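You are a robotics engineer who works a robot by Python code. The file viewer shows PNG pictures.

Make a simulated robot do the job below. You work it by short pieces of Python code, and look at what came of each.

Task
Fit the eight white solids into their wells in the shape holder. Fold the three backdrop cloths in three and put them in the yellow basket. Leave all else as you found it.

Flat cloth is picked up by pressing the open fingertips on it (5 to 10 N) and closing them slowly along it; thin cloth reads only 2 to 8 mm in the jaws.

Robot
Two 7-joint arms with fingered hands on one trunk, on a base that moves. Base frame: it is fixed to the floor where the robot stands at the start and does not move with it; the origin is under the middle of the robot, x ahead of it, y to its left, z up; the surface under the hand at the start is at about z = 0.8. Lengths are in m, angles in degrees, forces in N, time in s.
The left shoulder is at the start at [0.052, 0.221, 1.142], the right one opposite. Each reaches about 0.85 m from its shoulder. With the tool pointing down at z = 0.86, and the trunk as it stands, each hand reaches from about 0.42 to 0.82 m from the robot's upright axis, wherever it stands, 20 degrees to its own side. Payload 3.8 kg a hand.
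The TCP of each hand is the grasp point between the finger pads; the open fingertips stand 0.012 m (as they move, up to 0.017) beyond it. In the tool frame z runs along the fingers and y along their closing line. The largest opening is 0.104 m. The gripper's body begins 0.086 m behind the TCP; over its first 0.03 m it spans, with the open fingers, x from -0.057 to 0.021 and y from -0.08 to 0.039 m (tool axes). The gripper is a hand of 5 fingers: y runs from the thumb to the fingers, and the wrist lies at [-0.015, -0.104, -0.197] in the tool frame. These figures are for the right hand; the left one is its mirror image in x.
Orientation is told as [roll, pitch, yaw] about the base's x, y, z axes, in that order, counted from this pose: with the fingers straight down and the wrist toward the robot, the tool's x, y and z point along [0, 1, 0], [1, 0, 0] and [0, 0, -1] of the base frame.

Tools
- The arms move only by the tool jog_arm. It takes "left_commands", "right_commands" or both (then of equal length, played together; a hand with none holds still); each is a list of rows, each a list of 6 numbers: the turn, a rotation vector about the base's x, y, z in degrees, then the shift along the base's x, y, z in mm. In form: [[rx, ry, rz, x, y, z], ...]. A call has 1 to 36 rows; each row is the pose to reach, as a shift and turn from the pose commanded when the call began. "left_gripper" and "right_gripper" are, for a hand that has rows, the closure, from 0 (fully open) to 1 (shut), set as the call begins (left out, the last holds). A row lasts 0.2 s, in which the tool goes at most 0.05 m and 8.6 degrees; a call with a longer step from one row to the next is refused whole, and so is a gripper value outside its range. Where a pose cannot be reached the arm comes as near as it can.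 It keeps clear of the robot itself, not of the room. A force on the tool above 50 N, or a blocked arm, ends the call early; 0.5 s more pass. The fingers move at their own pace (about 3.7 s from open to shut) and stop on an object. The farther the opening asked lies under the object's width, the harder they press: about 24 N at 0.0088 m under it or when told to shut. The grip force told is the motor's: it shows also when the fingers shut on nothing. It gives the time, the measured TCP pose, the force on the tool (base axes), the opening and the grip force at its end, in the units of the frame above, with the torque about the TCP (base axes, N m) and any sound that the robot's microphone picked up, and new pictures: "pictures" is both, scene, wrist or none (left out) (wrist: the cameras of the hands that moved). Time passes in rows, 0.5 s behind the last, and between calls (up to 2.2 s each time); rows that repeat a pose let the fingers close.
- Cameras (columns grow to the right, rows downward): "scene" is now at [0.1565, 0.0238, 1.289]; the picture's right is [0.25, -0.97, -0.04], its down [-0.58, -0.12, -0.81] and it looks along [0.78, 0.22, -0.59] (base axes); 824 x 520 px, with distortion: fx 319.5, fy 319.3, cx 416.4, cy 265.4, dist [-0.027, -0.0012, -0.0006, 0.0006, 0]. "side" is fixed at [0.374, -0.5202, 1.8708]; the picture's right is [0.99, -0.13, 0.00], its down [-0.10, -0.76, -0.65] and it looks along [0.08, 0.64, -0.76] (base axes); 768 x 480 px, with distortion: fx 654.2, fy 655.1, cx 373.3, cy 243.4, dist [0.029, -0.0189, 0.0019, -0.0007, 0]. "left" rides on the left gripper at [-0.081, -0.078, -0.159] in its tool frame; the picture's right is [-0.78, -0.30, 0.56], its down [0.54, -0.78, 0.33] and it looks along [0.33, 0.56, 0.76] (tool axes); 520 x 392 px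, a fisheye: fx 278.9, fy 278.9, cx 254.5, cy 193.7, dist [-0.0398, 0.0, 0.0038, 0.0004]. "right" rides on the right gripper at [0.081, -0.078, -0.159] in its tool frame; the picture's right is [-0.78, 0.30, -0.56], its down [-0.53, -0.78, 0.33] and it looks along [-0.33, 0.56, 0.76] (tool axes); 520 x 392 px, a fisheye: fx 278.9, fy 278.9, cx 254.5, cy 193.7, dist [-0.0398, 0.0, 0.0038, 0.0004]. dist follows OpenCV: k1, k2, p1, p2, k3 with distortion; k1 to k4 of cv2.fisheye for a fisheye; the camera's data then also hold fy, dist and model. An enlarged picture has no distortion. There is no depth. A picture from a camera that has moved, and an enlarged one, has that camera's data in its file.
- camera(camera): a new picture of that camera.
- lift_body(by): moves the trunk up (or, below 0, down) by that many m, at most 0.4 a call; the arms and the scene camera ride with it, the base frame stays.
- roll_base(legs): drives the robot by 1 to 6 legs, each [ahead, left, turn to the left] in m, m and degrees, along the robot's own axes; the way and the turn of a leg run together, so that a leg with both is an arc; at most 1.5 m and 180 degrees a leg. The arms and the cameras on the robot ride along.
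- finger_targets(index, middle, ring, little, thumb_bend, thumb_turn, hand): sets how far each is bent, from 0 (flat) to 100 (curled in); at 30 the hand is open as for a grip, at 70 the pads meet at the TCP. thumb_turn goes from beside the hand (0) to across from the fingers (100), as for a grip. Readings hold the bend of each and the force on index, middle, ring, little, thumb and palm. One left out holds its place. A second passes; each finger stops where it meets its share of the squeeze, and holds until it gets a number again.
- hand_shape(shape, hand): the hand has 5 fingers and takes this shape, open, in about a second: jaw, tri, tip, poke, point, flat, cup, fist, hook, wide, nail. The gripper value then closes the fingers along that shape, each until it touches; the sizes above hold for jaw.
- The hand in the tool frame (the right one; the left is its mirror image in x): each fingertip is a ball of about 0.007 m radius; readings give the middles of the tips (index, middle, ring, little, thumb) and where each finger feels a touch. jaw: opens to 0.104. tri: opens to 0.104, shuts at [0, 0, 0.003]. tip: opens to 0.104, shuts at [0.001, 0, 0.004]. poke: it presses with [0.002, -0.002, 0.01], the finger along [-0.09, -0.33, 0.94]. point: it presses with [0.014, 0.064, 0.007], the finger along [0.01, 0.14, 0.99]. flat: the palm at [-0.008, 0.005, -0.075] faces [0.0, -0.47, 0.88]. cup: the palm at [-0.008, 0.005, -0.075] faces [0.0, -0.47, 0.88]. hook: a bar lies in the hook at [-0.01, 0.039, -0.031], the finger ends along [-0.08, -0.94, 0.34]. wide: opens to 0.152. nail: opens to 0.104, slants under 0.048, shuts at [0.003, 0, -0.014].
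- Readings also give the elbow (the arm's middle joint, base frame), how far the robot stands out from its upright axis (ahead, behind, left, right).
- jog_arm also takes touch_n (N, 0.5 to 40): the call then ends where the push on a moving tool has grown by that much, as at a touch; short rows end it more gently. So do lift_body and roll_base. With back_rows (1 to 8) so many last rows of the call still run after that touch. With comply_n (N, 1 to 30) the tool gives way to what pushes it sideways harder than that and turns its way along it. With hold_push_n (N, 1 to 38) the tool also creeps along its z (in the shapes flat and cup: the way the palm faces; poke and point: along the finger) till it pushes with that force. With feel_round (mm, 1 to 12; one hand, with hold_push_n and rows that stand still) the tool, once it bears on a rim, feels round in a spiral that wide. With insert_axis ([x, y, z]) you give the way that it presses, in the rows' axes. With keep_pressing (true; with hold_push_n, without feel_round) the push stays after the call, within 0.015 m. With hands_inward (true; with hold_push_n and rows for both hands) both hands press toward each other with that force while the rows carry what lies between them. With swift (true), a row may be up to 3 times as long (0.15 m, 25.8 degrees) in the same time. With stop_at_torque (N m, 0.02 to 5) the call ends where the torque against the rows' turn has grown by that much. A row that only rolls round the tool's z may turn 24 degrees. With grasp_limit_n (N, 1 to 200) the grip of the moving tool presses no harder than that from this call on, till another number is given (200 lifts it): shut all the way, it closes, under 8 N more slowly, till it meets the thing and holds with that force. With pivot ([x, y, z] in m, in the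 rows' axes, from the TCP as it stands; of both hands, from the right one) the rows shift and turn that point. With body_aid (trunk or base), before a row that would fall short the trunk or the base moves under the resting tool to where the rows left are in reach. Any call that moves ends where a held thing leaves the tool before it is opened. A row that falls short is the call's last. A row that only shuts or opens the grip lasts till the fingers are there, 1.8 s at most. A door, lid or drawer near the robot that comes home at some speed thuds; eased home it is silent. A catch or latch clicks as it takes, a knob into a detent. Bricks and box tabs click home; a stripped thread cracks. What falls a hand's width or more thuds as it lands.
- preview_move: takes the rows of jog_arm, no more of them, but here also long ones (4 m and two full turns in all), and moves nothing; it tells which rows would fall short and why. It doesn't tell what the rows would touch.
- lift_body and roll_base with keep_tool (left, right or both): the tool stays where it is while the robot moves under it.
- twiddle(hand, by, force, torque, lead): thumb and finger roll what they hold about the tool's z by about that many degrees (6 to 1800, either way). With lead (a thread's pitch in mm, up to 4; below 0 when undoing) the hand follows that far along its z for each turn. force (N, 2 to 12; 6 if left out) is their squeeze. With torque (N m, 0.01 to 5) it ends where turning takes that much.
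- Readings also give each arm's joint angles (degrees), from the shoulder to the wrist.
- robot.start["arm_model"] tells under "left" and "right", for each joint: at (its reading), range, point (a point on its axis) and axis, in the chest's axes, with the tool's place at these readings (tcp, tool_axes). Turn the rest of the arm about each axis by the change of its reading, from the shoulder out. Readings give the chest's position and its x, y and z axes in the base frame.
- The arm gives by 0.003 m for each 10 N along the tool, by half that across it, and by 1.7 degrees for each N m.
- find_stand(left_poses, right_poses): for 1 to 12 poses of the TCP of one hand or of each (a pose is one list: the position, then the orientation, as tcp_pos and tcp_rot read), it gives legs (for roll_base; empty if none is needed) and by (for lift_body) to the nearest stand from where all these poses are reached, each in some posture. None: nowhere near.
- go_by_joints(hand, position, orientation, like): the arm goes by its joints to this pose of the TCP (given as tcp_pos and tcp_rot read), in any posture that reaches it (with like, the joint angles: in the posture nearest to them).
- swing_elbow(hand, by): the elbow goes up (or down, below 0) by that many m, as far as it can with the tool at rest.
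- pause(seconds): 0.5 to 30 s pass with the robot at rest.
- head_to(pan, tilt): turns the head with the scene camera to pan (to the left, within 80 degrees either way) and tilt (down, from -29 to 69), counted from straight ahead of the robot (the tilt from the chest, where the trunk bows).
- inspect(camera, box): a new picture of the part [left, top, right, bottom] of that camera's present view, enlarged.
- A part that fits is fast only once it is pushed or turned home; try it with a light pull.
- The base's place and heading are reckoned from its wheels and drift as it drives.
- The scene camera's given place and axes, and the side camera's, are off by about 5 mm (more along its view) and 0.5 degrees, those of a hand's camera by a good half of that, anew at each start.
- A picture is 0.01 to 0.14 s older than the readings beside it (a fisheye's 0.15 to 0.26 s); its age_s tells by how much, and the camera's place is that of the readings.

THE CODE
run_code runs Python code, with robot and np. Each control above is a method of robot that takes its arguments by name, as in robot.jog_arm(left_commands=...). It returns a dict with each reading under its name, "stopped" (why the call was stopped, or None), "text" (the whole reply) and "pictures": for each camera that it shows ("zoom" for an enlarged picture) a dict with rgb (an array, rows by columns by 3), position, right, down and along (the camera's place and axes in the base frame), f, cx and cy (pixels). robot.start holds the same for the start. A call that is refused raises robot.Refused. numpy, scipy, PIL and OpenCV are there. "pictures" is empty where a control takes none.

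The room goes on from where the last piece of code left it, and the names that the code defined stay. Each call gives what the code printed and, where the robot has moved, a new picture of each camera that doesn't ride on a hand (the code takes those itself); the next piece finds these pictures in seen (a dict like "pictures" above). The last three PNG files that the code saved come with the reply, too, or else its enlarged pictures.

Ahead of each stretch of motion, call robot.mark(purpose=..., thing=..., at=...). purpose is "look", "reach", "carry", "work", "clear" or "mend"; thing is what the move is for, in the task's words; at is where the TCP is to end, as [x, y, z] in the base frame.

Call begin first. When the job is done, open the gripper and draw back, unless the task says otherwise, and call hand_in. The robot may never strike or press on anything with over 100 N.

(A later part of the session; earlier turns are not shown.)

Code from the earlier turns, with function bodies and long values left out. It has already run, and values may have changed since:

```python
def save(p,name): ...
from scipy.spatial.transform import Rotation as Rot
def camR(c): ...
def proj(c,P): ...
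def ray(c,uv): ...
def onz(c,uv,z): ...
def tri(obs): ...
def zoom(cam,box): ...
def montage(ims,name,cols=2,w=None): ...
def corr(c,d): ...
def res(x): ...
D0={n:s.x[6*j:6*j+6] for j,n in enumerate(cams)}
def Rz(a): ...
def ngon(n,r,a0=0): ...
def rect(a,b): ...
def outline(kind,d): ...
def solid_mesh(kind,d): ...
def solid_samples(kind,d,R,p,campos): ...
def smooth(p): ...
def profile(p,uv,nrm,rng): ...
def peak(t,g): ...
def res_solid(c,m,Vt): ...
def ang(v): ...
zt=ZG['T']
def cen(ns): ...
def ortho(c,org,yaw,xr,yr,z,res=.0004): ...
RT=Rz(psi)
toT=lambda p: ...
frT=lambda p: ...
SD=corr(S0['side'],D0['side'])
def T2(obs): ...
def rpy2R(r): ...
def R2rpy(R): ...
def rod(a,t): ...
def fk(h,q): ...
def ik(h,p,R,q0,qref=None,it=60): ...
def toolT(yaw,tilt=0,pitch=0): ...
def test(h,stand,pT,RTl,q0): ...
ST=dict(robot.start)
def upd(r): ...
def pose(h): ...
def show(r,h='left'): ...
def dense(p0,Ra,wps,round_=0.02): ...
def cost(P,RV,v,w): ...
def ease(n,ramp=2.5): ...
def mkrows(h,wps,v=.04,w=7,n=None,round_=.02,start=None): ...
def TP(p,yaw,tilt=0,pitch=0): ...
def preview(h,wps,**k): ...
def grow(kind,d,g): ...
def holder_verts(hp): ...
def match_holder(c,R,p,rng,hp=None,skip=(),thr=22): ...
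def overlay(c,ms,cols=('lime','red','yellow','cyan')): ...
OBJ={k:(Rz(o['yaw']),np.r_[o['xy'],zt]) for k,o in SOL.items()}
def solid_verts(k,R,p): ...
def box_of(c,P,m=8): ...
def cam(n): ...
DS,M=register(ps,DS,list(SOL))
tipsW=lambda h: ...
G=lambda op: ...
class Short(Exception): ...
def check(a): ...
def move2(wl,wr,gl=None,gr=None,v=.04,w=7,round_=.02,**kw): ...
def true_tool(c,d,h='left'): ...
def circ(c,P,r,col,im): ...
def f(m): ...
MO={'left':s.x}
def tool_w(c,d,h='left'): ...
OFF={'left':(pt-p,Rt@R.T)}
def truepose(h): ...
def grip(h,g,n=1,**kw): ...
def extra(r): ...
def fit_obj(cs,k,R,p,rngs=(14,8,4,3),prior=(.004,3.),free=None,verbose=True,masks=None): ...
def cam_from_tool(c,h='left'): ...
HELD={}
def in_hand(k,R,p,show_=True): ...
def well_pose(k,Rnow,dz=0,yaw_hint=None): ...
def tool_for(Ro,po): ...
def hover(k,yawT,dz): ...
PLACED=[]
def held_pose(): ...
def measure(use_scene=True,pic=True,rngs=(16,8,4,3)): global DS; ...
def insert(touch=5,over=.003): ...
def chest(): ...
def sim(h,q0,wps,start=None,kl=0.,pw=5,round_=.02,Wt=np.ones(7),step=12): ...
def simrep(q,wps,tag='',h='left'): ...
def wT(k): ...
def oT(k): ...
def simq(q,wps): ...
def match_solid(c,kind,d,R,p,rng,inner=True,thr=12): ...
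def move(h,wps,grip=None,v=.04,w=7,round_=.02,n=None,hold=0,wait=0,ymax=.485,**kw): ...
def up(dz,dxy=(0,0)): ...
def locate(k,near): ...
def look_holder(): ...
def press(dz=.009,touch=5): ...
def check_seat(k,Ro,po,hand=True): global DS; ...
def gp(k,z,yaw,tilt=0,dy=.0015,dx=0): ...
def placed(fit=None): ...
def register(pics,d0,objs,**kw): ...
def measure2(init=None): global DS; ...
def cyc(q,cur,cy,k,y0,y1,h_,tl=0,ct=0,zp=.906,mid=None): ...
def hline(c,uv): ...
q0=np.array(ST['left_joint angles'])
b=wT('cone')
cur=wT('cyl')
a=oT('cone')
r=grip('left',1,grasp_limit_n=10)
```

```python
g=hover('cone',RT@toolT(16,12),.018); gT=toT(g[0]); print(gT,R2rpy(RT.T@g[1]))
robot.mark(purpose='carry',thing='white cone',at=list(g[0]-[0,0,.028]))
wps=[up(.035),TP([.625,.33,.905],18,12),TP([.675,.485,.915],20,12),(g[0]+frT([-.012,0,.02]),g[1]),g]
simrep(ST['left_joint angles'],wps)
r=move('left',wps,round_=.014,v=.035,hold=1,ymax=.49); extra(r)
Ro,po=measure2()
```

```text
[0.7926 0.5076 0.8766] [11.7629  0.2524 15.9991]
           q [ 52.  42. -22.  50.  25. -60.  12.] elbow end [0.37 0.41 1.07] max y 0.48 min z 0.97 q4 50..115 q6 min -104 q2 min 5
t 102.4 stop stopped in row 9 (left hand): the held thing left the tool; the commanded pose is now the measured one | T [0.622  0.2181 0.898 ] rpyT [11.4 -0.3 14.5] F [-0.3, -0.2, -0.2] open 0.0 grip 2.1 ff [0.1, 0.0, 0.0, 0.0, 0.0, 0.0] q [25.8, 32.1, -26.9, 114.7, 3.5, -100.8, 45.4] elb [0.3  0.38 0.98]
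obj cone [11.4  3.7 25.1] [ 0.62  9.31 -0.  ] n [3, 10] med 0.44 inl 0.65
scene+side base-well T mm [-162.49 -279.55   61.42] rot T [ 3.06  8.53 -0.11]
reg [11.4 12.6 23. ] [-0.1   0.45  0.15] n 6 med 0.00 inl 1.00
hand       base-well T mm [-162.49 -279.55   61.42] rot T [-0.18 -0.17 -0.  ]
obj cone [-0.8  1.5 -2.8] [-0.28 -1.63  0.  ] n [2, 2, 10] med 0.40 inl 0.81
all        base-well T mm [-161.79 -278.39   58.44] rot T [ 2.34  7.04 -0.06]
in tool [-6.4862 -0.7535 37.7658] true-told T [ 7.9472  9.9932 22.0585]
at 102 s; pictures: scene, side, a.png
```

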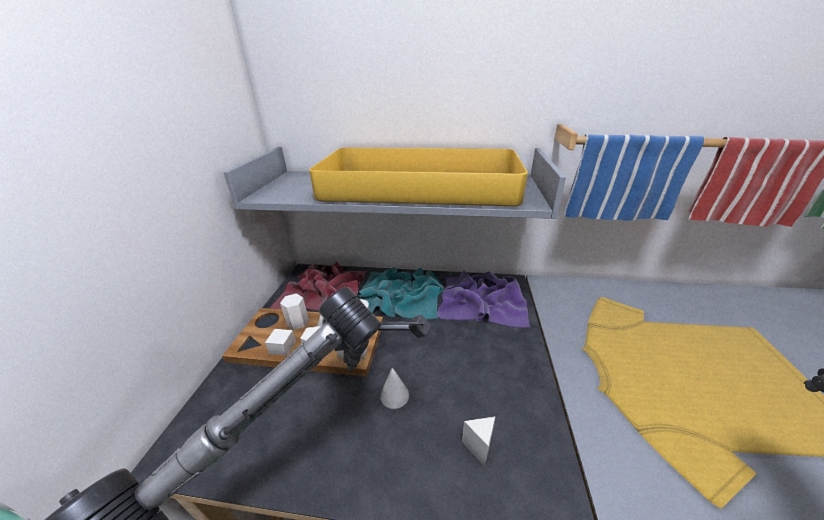

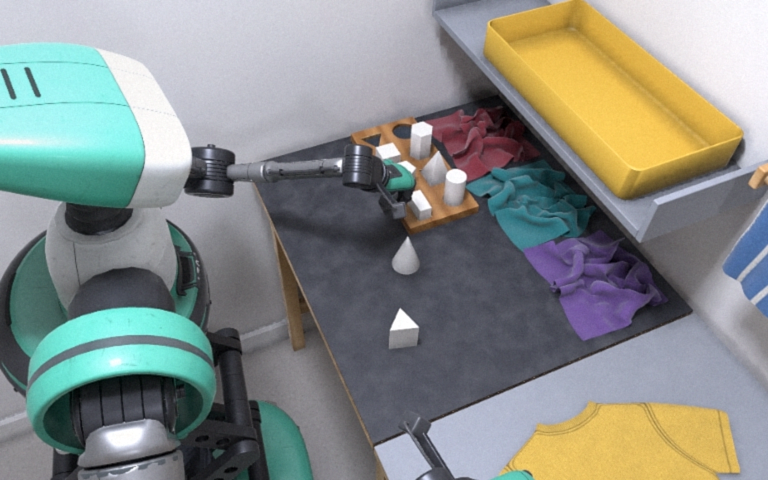

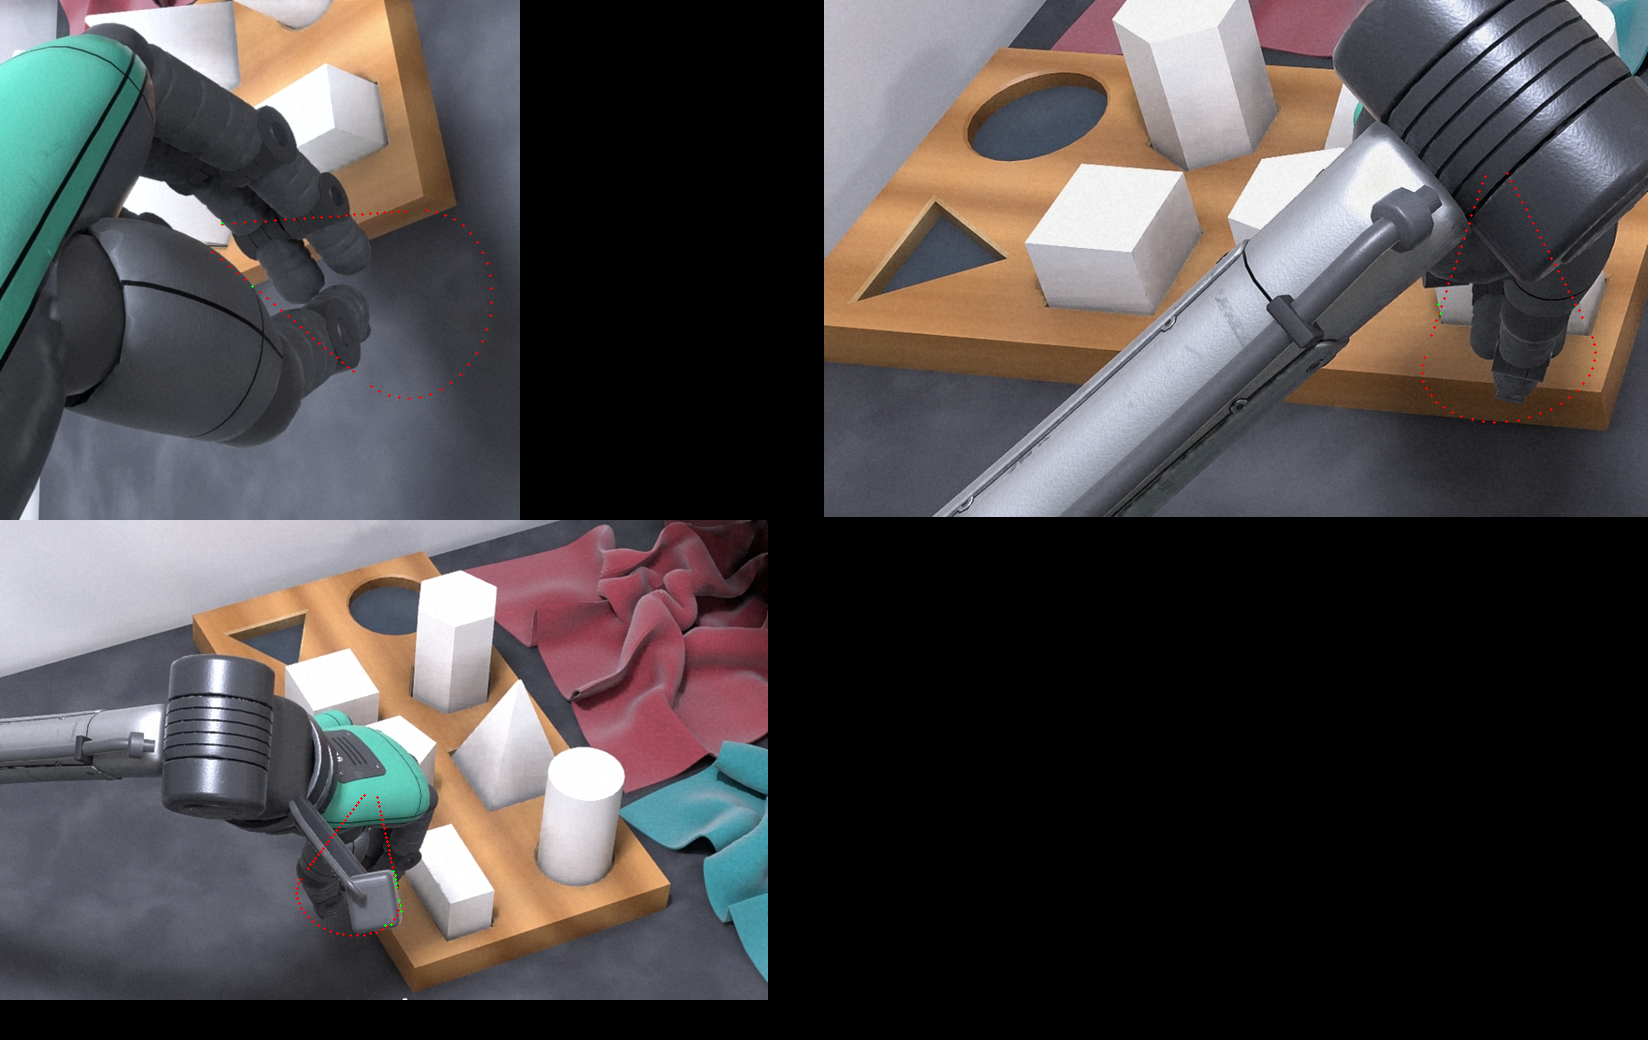

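```python
OFF['left']=(frT([.001,.006,-.003]),Rot.from_rotvec(np.radians([0,.4,.2])).as_matrix()); HELD.clear()
s_=cam('scene'); sw=corr(s_,DS)
p_,e=tri([(sw,[392,367]),(SD,[407,236])]); print(toT(p_),e)
Ro,po=np.eye(3),np.r_[p_[:2],zt]; Vs=solid_verts('cone',Ro,po)
cs=[corr(zoom('scene',box_of(sw,Vs,15)),DS),corr(zoom('side',box_of(SD,Vs,15)),D0['side'])]
Ro,po,M=fit_obj(cs,'cone',Ro,po,rngs=(20,10,5,3),prior=(.004,.2)); print(toT(po)); OBJ['cone']=(np.eye(3),np.r_[po[:2],zt])
montage([overlay(c_,[m['alluv'],m['uv']],('red','lime')) for c_,m in M],'a.png',2)
```

```text
[0.6218 0.1454 0.8902] [np.float64(0.1), np.float64(0.1)]
obj cone [1.6 1.  0.2] [ 0.19 -0.11  0.  ] n [74, 74] med 0.30 inl 0.99
[0.6237 0.146  0.8018]
at 102 s; pictures: a.png
```

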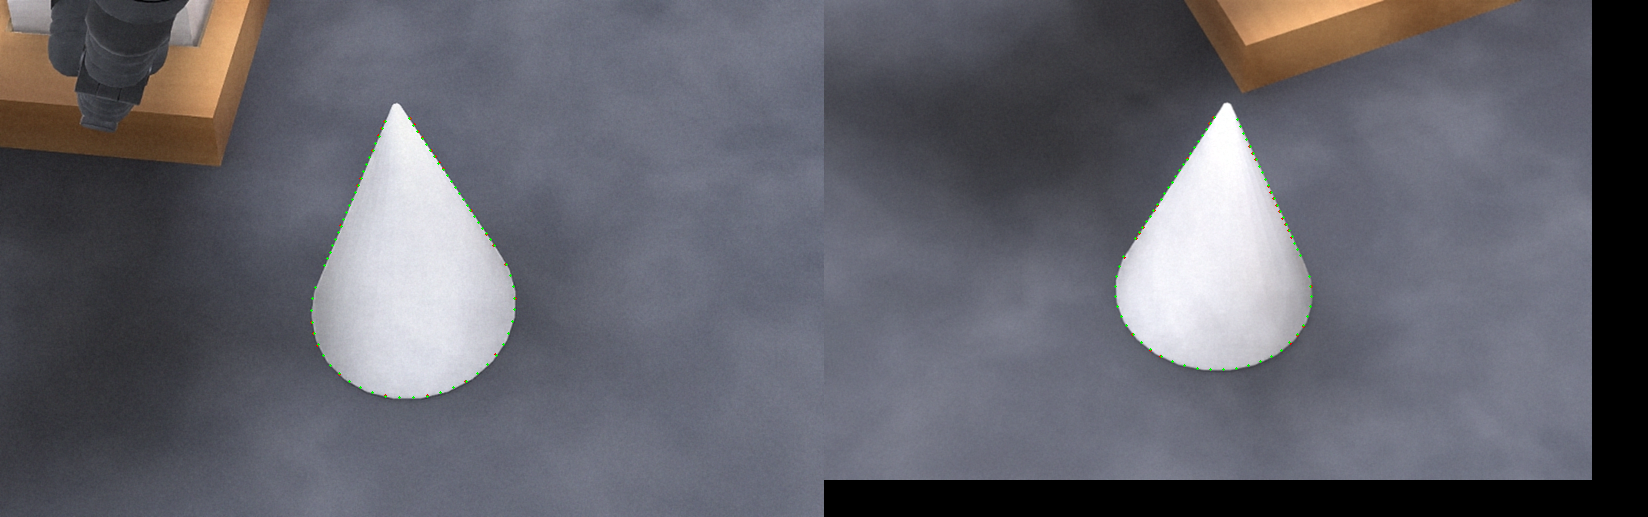

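```python
def gp(k,z,yaw,tilt=0,dy=.0015,dx=0,pitch=0):
    a=oT(k); return TP(np.r_[a[:2],z]+toolT(yaw,tilt)@[dx,dy,0],yaw,tilt,pitch)
a=oT('cone')
robot.mark(purpose='mend',thing='white cone',at=list(frT([a[0],a[1],.830])))
r=move('left',[up(.016,(0,-.02)),gp('cone',.912,5,0,dy=.002,pitch=3)],grip=G(.066),n=9,round_=.01)
locate('cone',list(OBJ))
```

```text
t 104.5 stop None | T [0.6244 0.1392 0.915 ] rpyT [-0.2 -3.4  4.8] F [0.1, 0.1, 0.1] open 0.0665 grip 0.0 ff [0.0, 0.0, 0.0, 0.1, 0.0, 0.0] q [24.9, 27.5, -26.9, 118.2, 7.0, -92.1, 44.8] elb [0.3  0.36 0.97]
reg [  7.8   7.7 -20.1] [ 2.56  0.48 -0.15] n 85 med 0.34 inl 0.91
reg [  9.1  16.  -18.8] [ 0.79  0.74 -0.48] n 123 med 0.34 inl 0.87
true-told T [  7.8355  16.361  -19.174 ] cone in tool [-10.2034 -14.0385  93.5648]
at 104 s; pictures: scene, side, a.png
```

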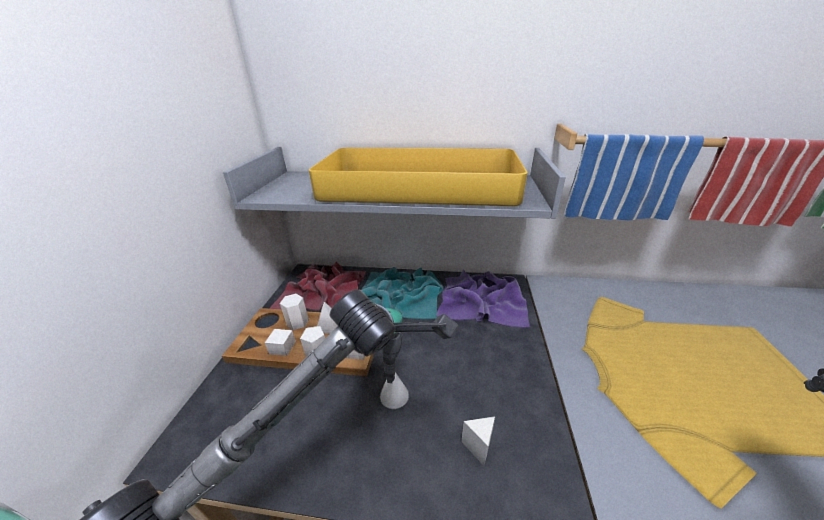

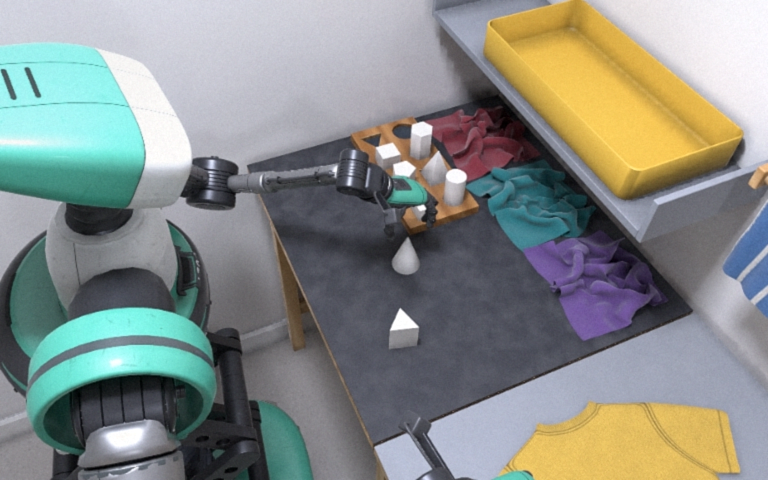

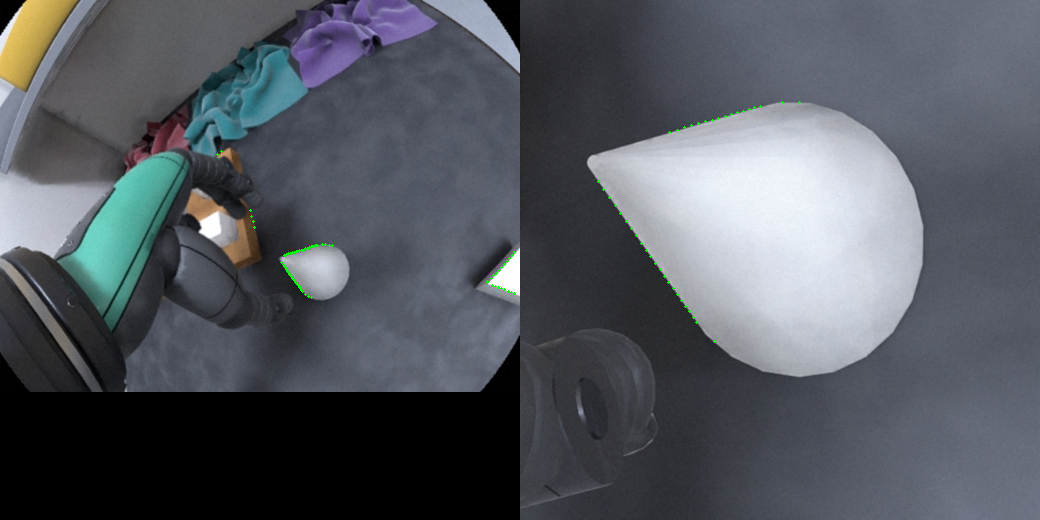

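```python
def locate(k,near,holder=False):
    c=cam('left'); d0=cam_from_tool(c)
    d,M=register([c],d0,near,rngs=(20,12,8),skip=PLACED,holder=holder,prior=(.002,.1))
    z=zoom('left',box_of(corr(c,d),solid_verts(k,*OBJ[k]),12))
    d,M=register([c,z],d,near,rngs=(6,4,3),skip=PLACED,holder=holder,prior=(.002,.1)); p,R=pose('left'); pt,Rt=tool_w(c,d); OFF['left']=(pt-p,Rt@R.T)
    print('true-told T',toT(pt-p)*1000,k,'in tool',(OBJ[k][1]-pt)@Rt*1000)
    cat=lambda pc_: np.concatenate([m['uv'] for q,m,_ in M if q is pc_]+[np.zeros((0,2))])
    montage([overlay(c,[cat(c)]),overlay(z,[cat(z)])],'a.png')
OFF['left']=(frT([.001,.006,-.003]),Rot.from_rotvec(np.radians([0,.4,.2])).as_matrix())
locate('cone',['cone','tri'])
```

```text
reg [ 6.7  9.  -4.3] [0.05 0.48 1.  ] n 110 med 0.23 inl 0.97
reg [ 9.6  7.2 -2.5] [0.41 1.13 1.04] n 209 med 0.27 inl 0.98
true-told T [ 2.1155  9.1226 -3.8978] cone in tool [ -3.1654  -7.7291 109.3181]
at 104 s; pictures: a.png
```

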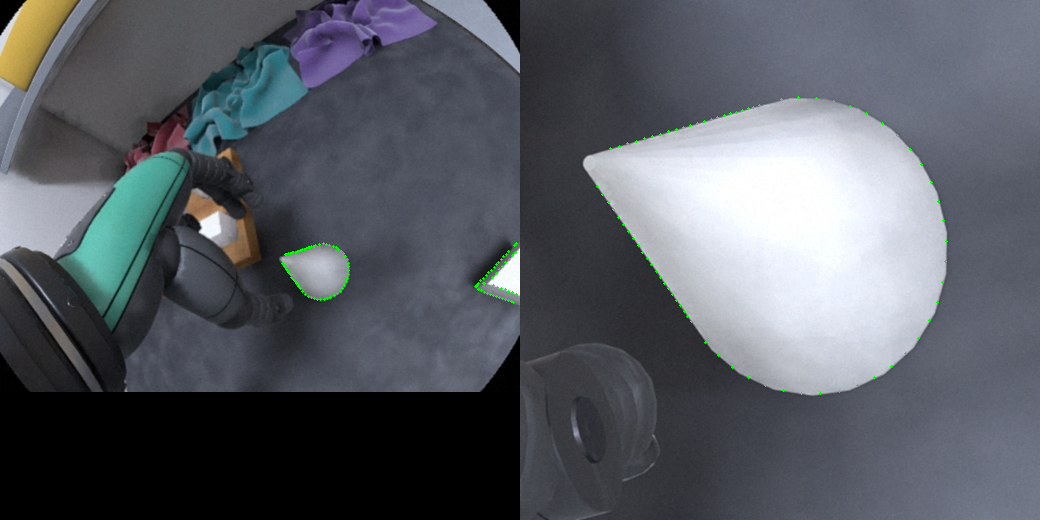

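```python
OFF['left']=(frT([.001,.007,-.003]),Rot.from_rotvec(np.radians([0,.4,.2])).as_matrix())
c=cam('left'); d=cam_from_tool(c); z=zoom('left',box_of(corr(c,d),solid_verts('cone',*OBJ['cone']),14))
Ro,po,M=fit_obj([corr(z,d)],'cone',*OBJ['cone'],rngs=(20,12,6,4,3),prior=(.004,.02)); OFF['left']=(OFF['left'][0]+OBJ['cone'][1]-po,OFF['left'][1]); print(toT(OFF['left'][0])*1000)
assert np.abs(toT(OFF['left'][0])-[.001,.007,-.003]).max()<.004
r=move('left',[gp('cone',.88,5,0,dy=.002,pitch=3),gp('cone',.8305,5,0,dy=.002,pitch=3)],v=.025,round_=.006)
r=grip('left',1,n=3,grasp_limit_n=6); extra(r); print(ST['left_fingertips'])
in_hand('cone',*OBJ['cone'])
```

```text
obj cone [ 0.2 -3.2  1.4] [-0.01 -0.78 -0.  ] n [76] med 0.29 inl 0.93
[ 1.1737 10.3117 -4.4333]
t 106.0 stop None | T [0.6252 0.1363 0.8345] rpyT [-0.3 -3.4  4.8] F [0.0, 0.1, 0.3] open 0.0665 grip 0.0 ff [0.1, 0.1, 0.0, 0.0, 0.1, 0.0] q [19.1, 27.9, -30.6, 110.9, 2.2, -79.8, 48.9] elb [0.27 0.36 0.96]
t 108.7 stop None | T [0.6253 0.1363 0.8354] rpyT [-0.3 -3.4  4.8] F [0.6, 0.0, 1.1] open 0.0304 grip 4.1 ff [2.4, 2.0, 0.0, 0.1, 3.8, 0.0] q [19.1, 27.9, -30.5, 111.0, 2.3, -79.9, 48.8] elb [0.27 0.36 0.96]
[[-0.0093, 0.0156, 0.0038], [0.0077, 0.0225, 0.0037], [0.0252, -0.0058, -0.0612], [0.0359, -0.0069, -0.0662], [0.0007, -0.0272, 0.0035]]
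obj cone [-0.   2.5 -6.9] [ 9.63 -1.02  0.  ] n [44] med 0.59 inl 0.73
in tool [ 8.5077 -0.5361 35.7369] obj rpy [  9.6  -1.  -16.1]
at 109 s; pictures: scene, side, a.png
```

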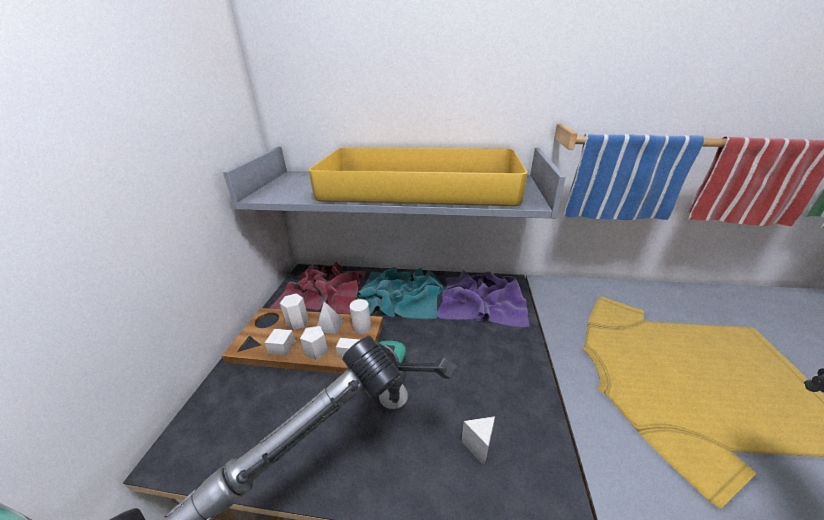

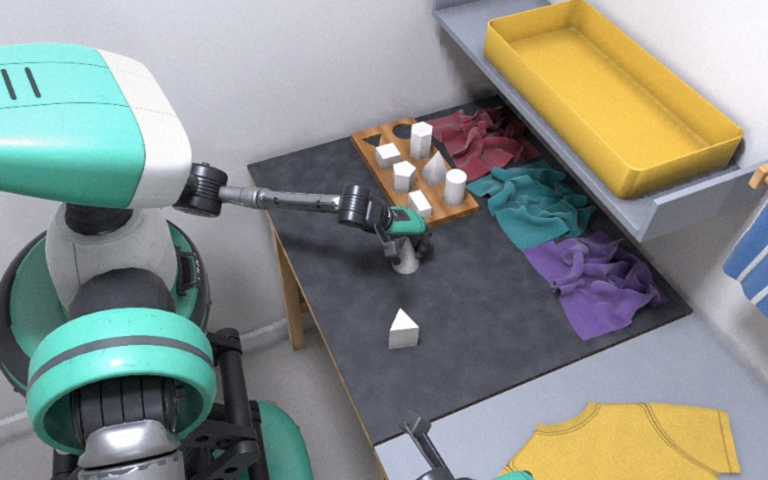

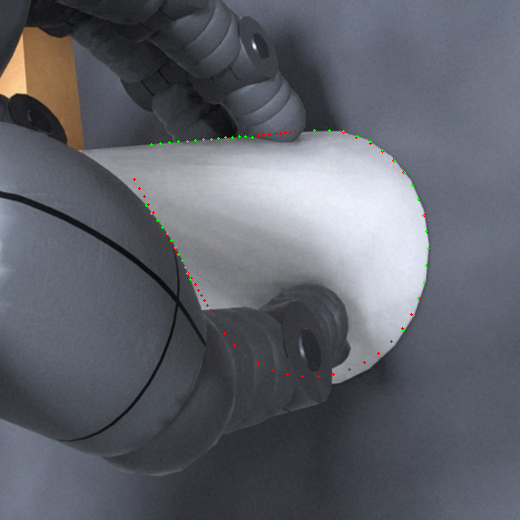

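```python
s_=cam('scene'); sw=corr(s_,DS); Vs=solid_verts('cone',*OBJ['cone'])
cs=[corr(zoom('scene',box_of(sw,Vs,15)),DS),corr(zoom('side',box_of(SD,Vs,15)),D0['side'])]
Ro,po,M=fit_obj(cs,'cone',*OBJ['cone'],rngs=(20,10,5,3),prior=(.004,.2)); print(toT(po),oT('cone'))
ims=[]
p,R=pose('left'); tp=tipsW('left')[[0,1,4]]
for c_,m in M:
    im=overlay(c_,[m['alluv'],m['uv']],('red','lime')); ims.append(circ(c_,tp+frT([.001,.006,-.003]),.007,'yellow',im))
montage(ims,'a.png',2)
```

```text
obj cone [-1.1  1.3  0.2] [ 0.   -0.02  0.  ] n [37, 42] med 0.29 inl 0.93
[0.6231 0.1476 0.8017] [0.6237 0.146  0.8015]
at 109 s; pictures: a.png
```

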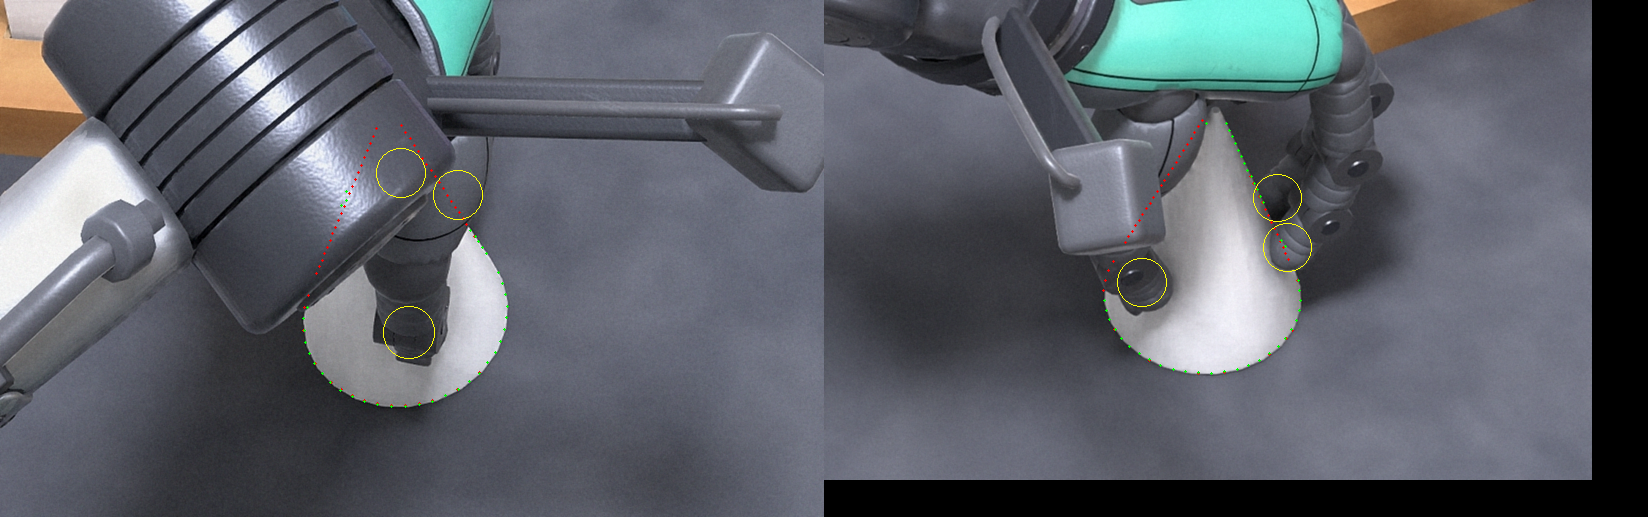

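```python
MO['left']=MO['left']+[-.0015,0,0]
def tip_circle():
    t=np.array(ST['left_fingertips'])[[0,1,4],:2]; c=np.linalg.solve(2*(t[1:]-t[0]),(t[1:]**2).sum(1)-(t[0]**2).sum()); return c,np.linalg.norm(t[0]-c)
OBJ['cone']=(np.eye(3),np.r_[po[:2],zt])
c_,rad=tip_circle(); p,R=pose('left'); o_=OBJ['cone'][1]-(p+R@[c_[0]-.0005,c_[1],0]); o_[2]=-.0035; OFF['left']=(o_,OFF['left'][1]); print(c_,rad,toT(o_))
r=move('left',[gp('cone',.8305,5,0,dy=.0025,dx=.0005,pitch=3)],grip=G(.052),wait=3,v=.004)
r=grip('left',1,n=4,grasp_limit_n=7); extra(r); print(ST['left_fingertips'],tip_circle())
```

```text
[ 0.0081 -0.0029] 0.02540391367047415 [ 0.0013  0.0039 -0.0035]
t 111.6 stop None | T [0.6237 0.1446 0.8339] rpyT [ 0.2 -3.4  4.8] F [0.1, 0.2, -0.2] open 0.0515 grip 0.1 ff [0.1, 0.0, 0.1, 0.0, 0.0, 0.1] q [18.3, 29.0, -29.9, 111.6, 2.6, -79.7, 48.5] elb [0.27 0.37 0.96]
t 113.7 stop None | T [0.6235 0.1446 0.8343] rpyT [ 0.2 -3.4  4.8] F [-0.3, 0.1, 0.7] open 0.0336 grip 6.7 ff [3.8, 2.7, 0.1, 0.0, 5.9, 0.0] q [18.3, 29.0, -29.9, 111.6, 2.6, -79.7, 48.5] elb [0.27 0.37 0.96]
[[-0.0086, 0.0236, 0.004], [0.0098, 0.0219, 0.0041], [0.0245, -0.0074, -0.0639], [0.0367, -0.0055, -0.0683], [0.0003, -0.0256, 0.0032]] (array([-0.0016, -0.0005]), np.float64(0.02513839934381687))
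at 114 s; pictures: scene, side
```

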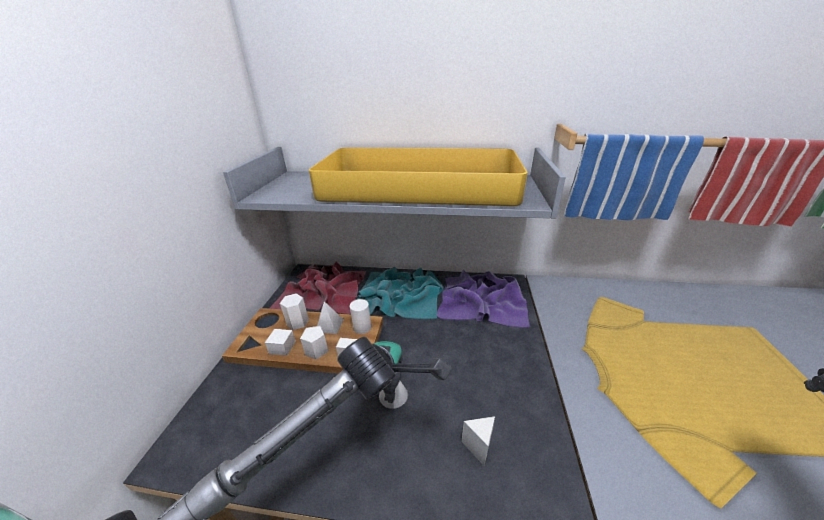

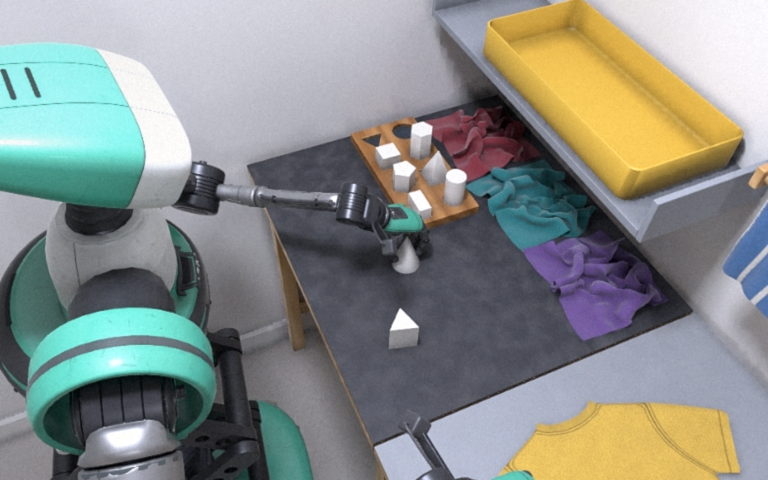

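```python
r=move('left',[up(.008)],v=.002,hold=4); extra(r); print(ST['left_fingertips'],tip_circle())
s_=cam('scene'); sw=corr(s_,DS); Ro,po=OBJ['cone']; po=po+[0,0,.006]; Vs=solid_verts('cone',Ro,po)
cs=[corr(zoom('scene',box_of(sw,Vs,15)),DS),corr(zoom('side',box_of(SD,Vs,15)),D0['side'])]
Ro,po,M=fit_obj(cs,'cone',Ro,po,rngs=(20,10,5,3),prior=(.004,2)); print(toT(po))
montage([overlay(c_,[m['alluv'],m['uv']],('red','lime')) for c_,m in M],'a.png',2)
```

```text
t 116.0 stop None | T [0.6242 0.1448 0.8416] rpyT [ 0.2 -3.4  4.8] F [0.0, 0.1, -0.4] open 0.0322 grip 6.4 ff [3.4, 1.9, 0.0, 0.0, 5.2, 0.0] q [18.8, 29.0, -29.6, 112.4, 3.1, -80.9, 48.1] elb [0.27 0.37 0.96]
[[-0.008, 0.0222, 0.0038], [0.0098, 0.0219, 0.0041], [0.0253, -0.0049, -0.0651], [0.0364, -0.0051, -0.0714], [0.0009, -0.0251, 0.0033]] (array([ 0.0005, -0.0007]), np.float64(0.024418223929918954))
obj cone [ 0.5  0.9 -0.2] [ 0.91 -1.03  0.  ] n [42, 64] med 0.40 inl 0.89
[0.6247 0.1488 0.8073]
at 116 s; pictures: scene, side, a.png
```

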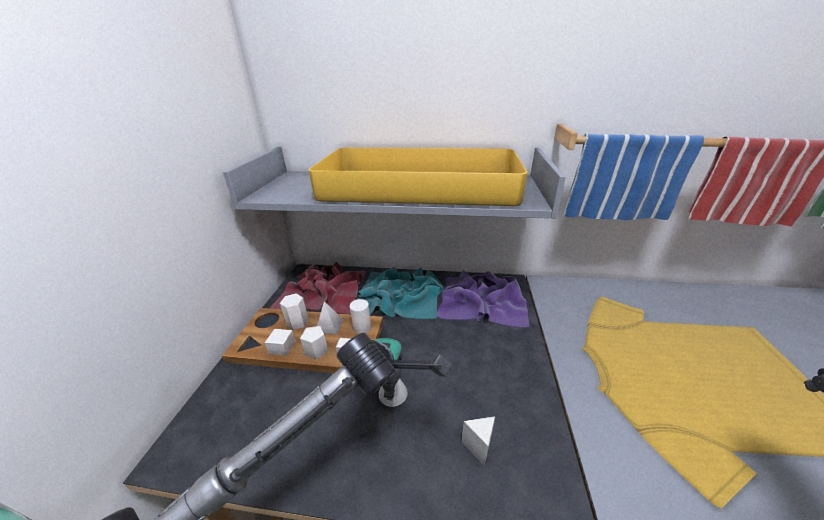

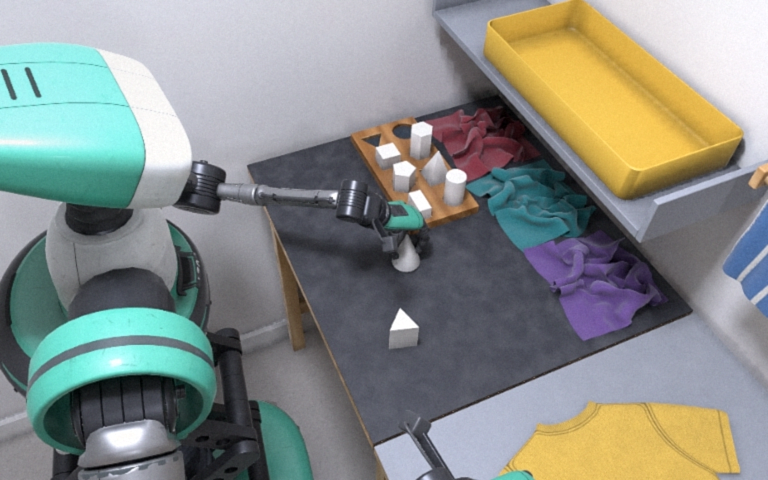

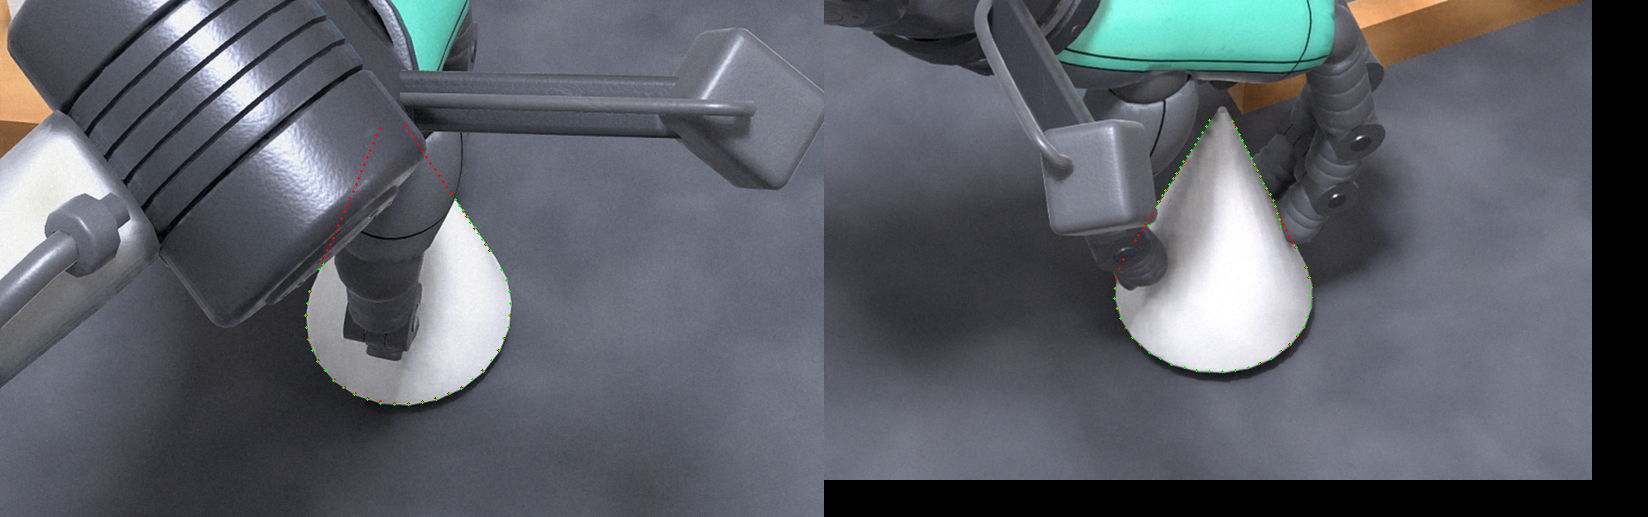

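```python
pt,Rt=truepose('left'); HELD.update(k='cone',R=Rt.T@Ro,p=Rt.T@(po-pt)); print(HELD['p'])
q0=ST['left_joint angles']
for yw in (10,25):
    q=simrep(q0,[TP([.605,.20,.85],8,0,3),TP([.61,.40,.855],yw,3,3)],'leg1')
    q=simrep(q,[TP([.63,.46,.878],yw,5,3),TP([.70,.503,.882],12,6,3),TP([.792,.505,.875],8,6,3),TP([.792,.505,.845],8,6,3)],'leg2')
```

```text
[-0.     -0.0024  0.0307]
leg1       q [-11.  60.   5. 114.  31. -61.  42.] elbow end [0.19 0.5  1.06] max y 0.50 min z 0.96 q4 114..120 q6 min -81 q2 min 31
leg2       q [ 47.  45. -22.  50.  40. -49.   2.] elbow end [0.36 0.42 1.06] max y 0.52 min z 1.06 q4 50..113 q6 min -60 q2 min 45
leg1       q [ -4.  53.   1. 114.  20. -74.  54.] elbow end [0.2  0.48 1.03] max y 0.48 min z 0.96 q4 114..120 q6 min -81 q2 min 31
leg2       q [ 46.  44. -20.  50.  39. -49.   1.] elbow end [0.36 0.42 1.06] max y 0.50 min z 1.03 q4 50..113 q6 min -73 q2 min 44
at 116 s; pictures: none, as the robot has not moved
```

```python
def swing_sim(h,q,dz):
    Rc,pc_=chest(); q=np.array(q,float); p,R,pts,_=fk(h,q); z0=(Rc@pts[3])[2]; last=z0
    for _ in range(300):
        pp,RR,pts,axs=fk(h,q); z=(Rc@pts[3])[2]
        if (z-z0)/dz>=1 or (z-last)*dz<-1e-9: break
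        last=z
        J=np.r_[np.cross(axs,pp-pts).T,axs.T]; nv=np.linalg.svd(J)[2][-1]
        gz=(np.cross(axs[:3],pts[3]-pts[:3])@Rc.T)[:,2]@nv[:3]
        q=q+np.sign(gz*dz)*nv*1.0+np.degrees(np.linalg.pinv(J)@np.r_[p-pp,Rot.from_matrix(R@RR.T).as_rotvec()])
    return q,toT(Rc@fk(h,q)[2][3]+pc_)
for dz in (-.015,-.025,-.035):
    q,e=swing_sim('left',q0,dz); print(dz,q.round(0),e)
    q=simrep(q,[TP([.605,.20,.85],8,0,3),TP([.61,.40,.855],20,3,3)],'leg1')
    q=simrep(q,[TP([.63,.46,.878],20,5,3),TP([.70,.503,.882],12,6,3),TP([.792,.505,.875],8,6,3),TP([.792,.505,.845],8,6,3)],'leg2')
    t_=oT('tri'); u=wT('tri')
    q=simrep(q,[TP([.792,.505,.925],8,6),TP([.62,.2,.925],-20,12),TP([t_[0],t_[1],.89],-45.5,12),TP([t_[0],t_[1],.852],-45.5,12)],' tri pick')
    q=simrep(q,[TP([t_[0]+.01,t_[1],.90],-45.5,12),TP([.64,.30,.94],20,12),TP([u[0],u[1],.93],30,12),TP([u[0],u[1],.865],30,12)],' tri put')
```

```text
-0.015 [ 15.  23. -24. 112.  -1. -81.  42.] [0.2571 0.3438 0.9418]
leg1       q [ -5.  46.   7. 114.  19. -73.  42.] elbow end [0.19 0.46 1.  ] max y 0.46 min z 0.94 q4 114..120 q6 min -81 q2 min 25
leg2       q [ 45.  42. -16.  50.  36. -51.  -1.] elbow end [0.36 0.42 1.06] max y 0.48 min z 1.01 q4 50..113 q6 min -72 q2 min 42
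 tri pick  q [ 39.  29. -61. 115.  17. -76.  26.] elbow end [0.34 0.35 0.99] max y 0.47 min z 0.99 q4 51..123 q6 min -82 q2 min 29
 tri put   q [ 42.  64. -42.  79.  34. -68.  50.] elbow end [0.31 0.49 1.1 ] max y 0.50 min z 0.99 q4 79..123 q6 min -95 q2 min 28
-0.025 [ 13.  18. -21. 112.  -4. -81.  37.] [0.2455 0.3224 0.9317]
leg1       q [ -4.  39.   9. 114.  16. -74.  36.] elbow end [0.19 0.44 0.98] max y 0.44 min z 0.93 q4 114..120 q6 min -82 q2 min 19
leg2       q [ 45.  40. -12.  50.  33. -52.  -2.] elbow end [0.36 0.41 1.05] max y 0.47 min z 0.98 q4 50..113 q6 min -74 q2 min 40
 tri pick  q [ 37.  28. -59. 115.  17. -76.  25.] elbow end [0.34 0.34 0.99] max y 0.46 min z 0.99 q4 51..123 q6 min -83 q2 min 28
 tri put   q [ 41.  63. -40.  79.  33. -68.  49.] elbow end [0.31 0.49 1.1 ] max y 0.50 min z 0.99 q4 79..123 q6 min -96 q2 min 28
-0.035 [ 11.  11. -16. 112.  -8. -80.  30.] [0.231  0.2911 0.9218]
leg1       q [ -2.  32.  12. 114.  13. -76.  29.] elbow end [0.19 0.41 0.96] max y 0.41 min z 0.92 q4 114..120 q6 min -81 q2 min 12
leg2       q [ 44.  38.  -7.  50.  30. -53.  -4.] elbow end [0.36 0.4  1.05] max y 0.45 min z 0.96 q4 50..113 q6 min -76 q2 min 33
 tri pick  q [ 35.  27. -57. 115.  16. -77.  23.] elbow end [0.33 0.34 0.98] max y 0.44 min z 0.98 q4 51..123 q6 min -84 q2 min 27
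 tri put   q [ 39.  62. -37.  79.  32. -68.  48.] elbow end [0.31 0.48 1.09] max y 0.50 min z 0.98 q4 79..123 q6 min -96 q2 min 27
at 116 s; pictures: none, as the robot has not moved
```

```python
robot.mark(purpose='carry',thing='white cone',at=list(well_pose('cone',np.eye(3),.022)[1]))
r=upd(robot.swing_elbow(hand='left',by=-0.035)); show(r); print(tip_circle())
assert ST['left_opening']>.027
r=move('left',[TP([.603,.20,.85],8,0,3),TP([.607,.43,.856],20,3,3)],v=.03,round_=.02); extra(r); print(tip_circle())
```

```text
t 116.9 stop None | T [0.6234 0.1445 0.8414] rpyT [ 0.  -3.3  4.9] F [0.3, 0.3, -0.7] open 0.032 grip 7.2 ff [3.3, 1.8, 0.1, 0.0, 4.8, 0.0] q [11.9, 14.8, -18.1, 112.5, -5.6, -80.5, 34.0] elb [0.24 0.31 0.93]
(array([ 0.0005, -0.0007]), np.float64(0.024418223929918954))
t 120.2 stop None | T [0.606  0.426  0.8601] rpyT [ 3.2 -3.5 19.6] F [0.3, 0.2, 1.1] open 0.0147 grip 6.4 ff [1.5, 4.1, 0.0, 0.0, 4.1, 0.0] q [-3.9, 31.4, 17.3, 114.0, 15.2, -75.0, 24.4] elb [0.18 0.41 0.96]
(array([ 0.0031, -0.0004]), np.float64(0.01556528031874044))
at 120 s; pictures: scene, side
```

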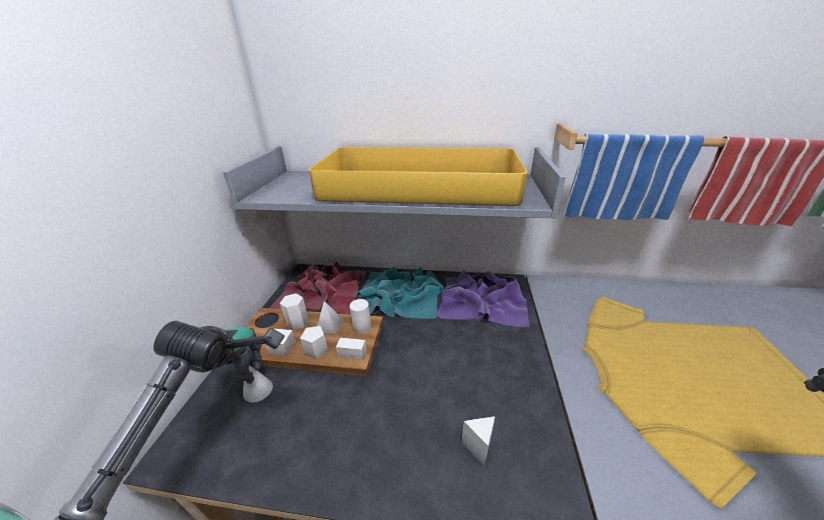

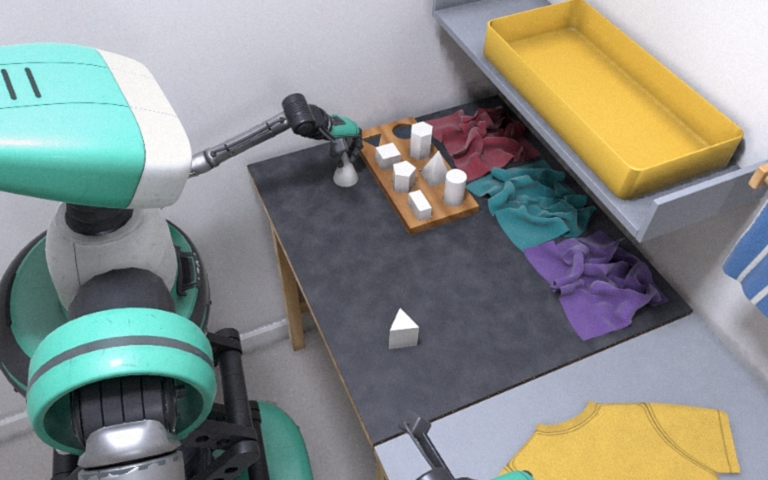

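```python
s_=cam('scene'); sw=corr(s_,DS); c_,rad=tip_circle(); pt,Rt=truepose('left'); pc_=pt+Rt@[c_[0],c_[1],.004]; print('by tips',toT(pc_))
Ro,po=np.eye(3),np.r_[pc_[:2],zt]; Vs=solid_verts('cone',Ro,po)
cs=[corr(zoom('scene',box_of(sw,Vs,15)),DS),corr(zoom('side',box_of(SD,Vs,15)),D0['side'])]
Ro,po,M=fit_obj(cs,'cone',Ro,po,rngs=(20,10,5,3),prior=(.004,2)); print(toT(po))
montage([overlay(c_,[m['alluv'],m['uv']],('red','lime')) for c_,m in M],'a.png',2)
print(ST['left_fingertips']); print(r['text'])
```

```text
by tips [0.6059 0.4329 0.8528]
obj cone [-2.1 -2.7  0.8] [ 0.46 -0.2  -0.  ] n [59, 62] med 0.41 inl 0.94
[0.6034 0.4311 0.8023]
[[-0.0081, 0.0104, 0.0028], [0.0086, 0.0141, 0.0033], [0.0253, -0.0049, -0.0651], [0.0375, -0.0058, -0.0702], [0.0005, -0.0158, 0.0034]]
time: 120.2
left_tcp_pos: [0.4651, 0.5765, 0.8601]
left_tcp_rot: [3.2, -3.5, 35.6]
left_ft_force: [0.3, 0.2, 1.1]
left_wrist_torque: [0.06, 0.01, 0.01]
left_opening: 0.0147
left_grasp_force: 6.4
left_shape: tri
left_bend: [68.0, 65.0, 100.0, 100.0, 64.0, 100.0]
left_finger forces: [1.5, 4.1, 0.0, 0.0, 4.1, 0.0]
left_fingertips: [[-0.0081, 0.0104, 0.0028], [0.0086, 0.0141, 0.0033], [0.0253, -0.0049, -0.0651], [0.0375, -0.0058, -0.0702], [0.0005, -0.0158, 0.0034]]
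left_touch: [[-0.0041, 0.0058, 0.0047], [0.0057, 0.0097, 0.0076], -, -, [0.0004, -0.0108, 0.005]]
left_joint angles: [-3.9, 31.4, 17.3, 114.0, 15.2, -75.0, 24.4]
left_elbow: [0.0591, 0.4448, 0.959]
right_tcp_pos: [0.5678, -0.2749, 1.0298]
right_tcp_rot: [0.1, -0.1, 16.2]
right_ft_force: [-0.4, -0.5, 0.3]
right_wrist_torque: [0.05, -0.04, 0.03]
right_opening: 0.1037
right_grasp_force: 0.0
right_shape: jaw
right_bend: [30.0, 30.0, 30.0, 30.0, 30.0, 97.0]
right_finger forces: [0.0, 0.1, 0.0, 0.0, 0.0, 0.1]
right_fingertips: [[0.0056, 0.0578, 0.003], [-0.0115, 0.0595, 0.0044], [-0.0283, 0.059, 0.0], [-0.043, 0.0572, -0.0193], [0.001, -0.0589, 0.0016]]
right_joint angles: [-3.4, 60.5, 29.2, 120.2, 67.3, -83.3, 6.3]
right_elbow: [0.196, -0.407, 1.071]
left joints allow a turn about the tool's z of: [210.0, -200.0]
trunk travel left (down, up): [-0.28, 0.177]
robot x, y, heading: [0.0882, 0.0614, 8.0]
stands out: [0.51, 0.36, 0.52, 0.55]
chest position: [0.0821, 0.0636, 1.2082]
chest axes: [[0.9867, 0.1391, -0.0837], [-0.1396, 0.9902, 0.0001], [0.0829, 0.0116, 0.9965]]
head pan, tilt: [14.5, 27.9]
at 120 s; pictures: a.png
```

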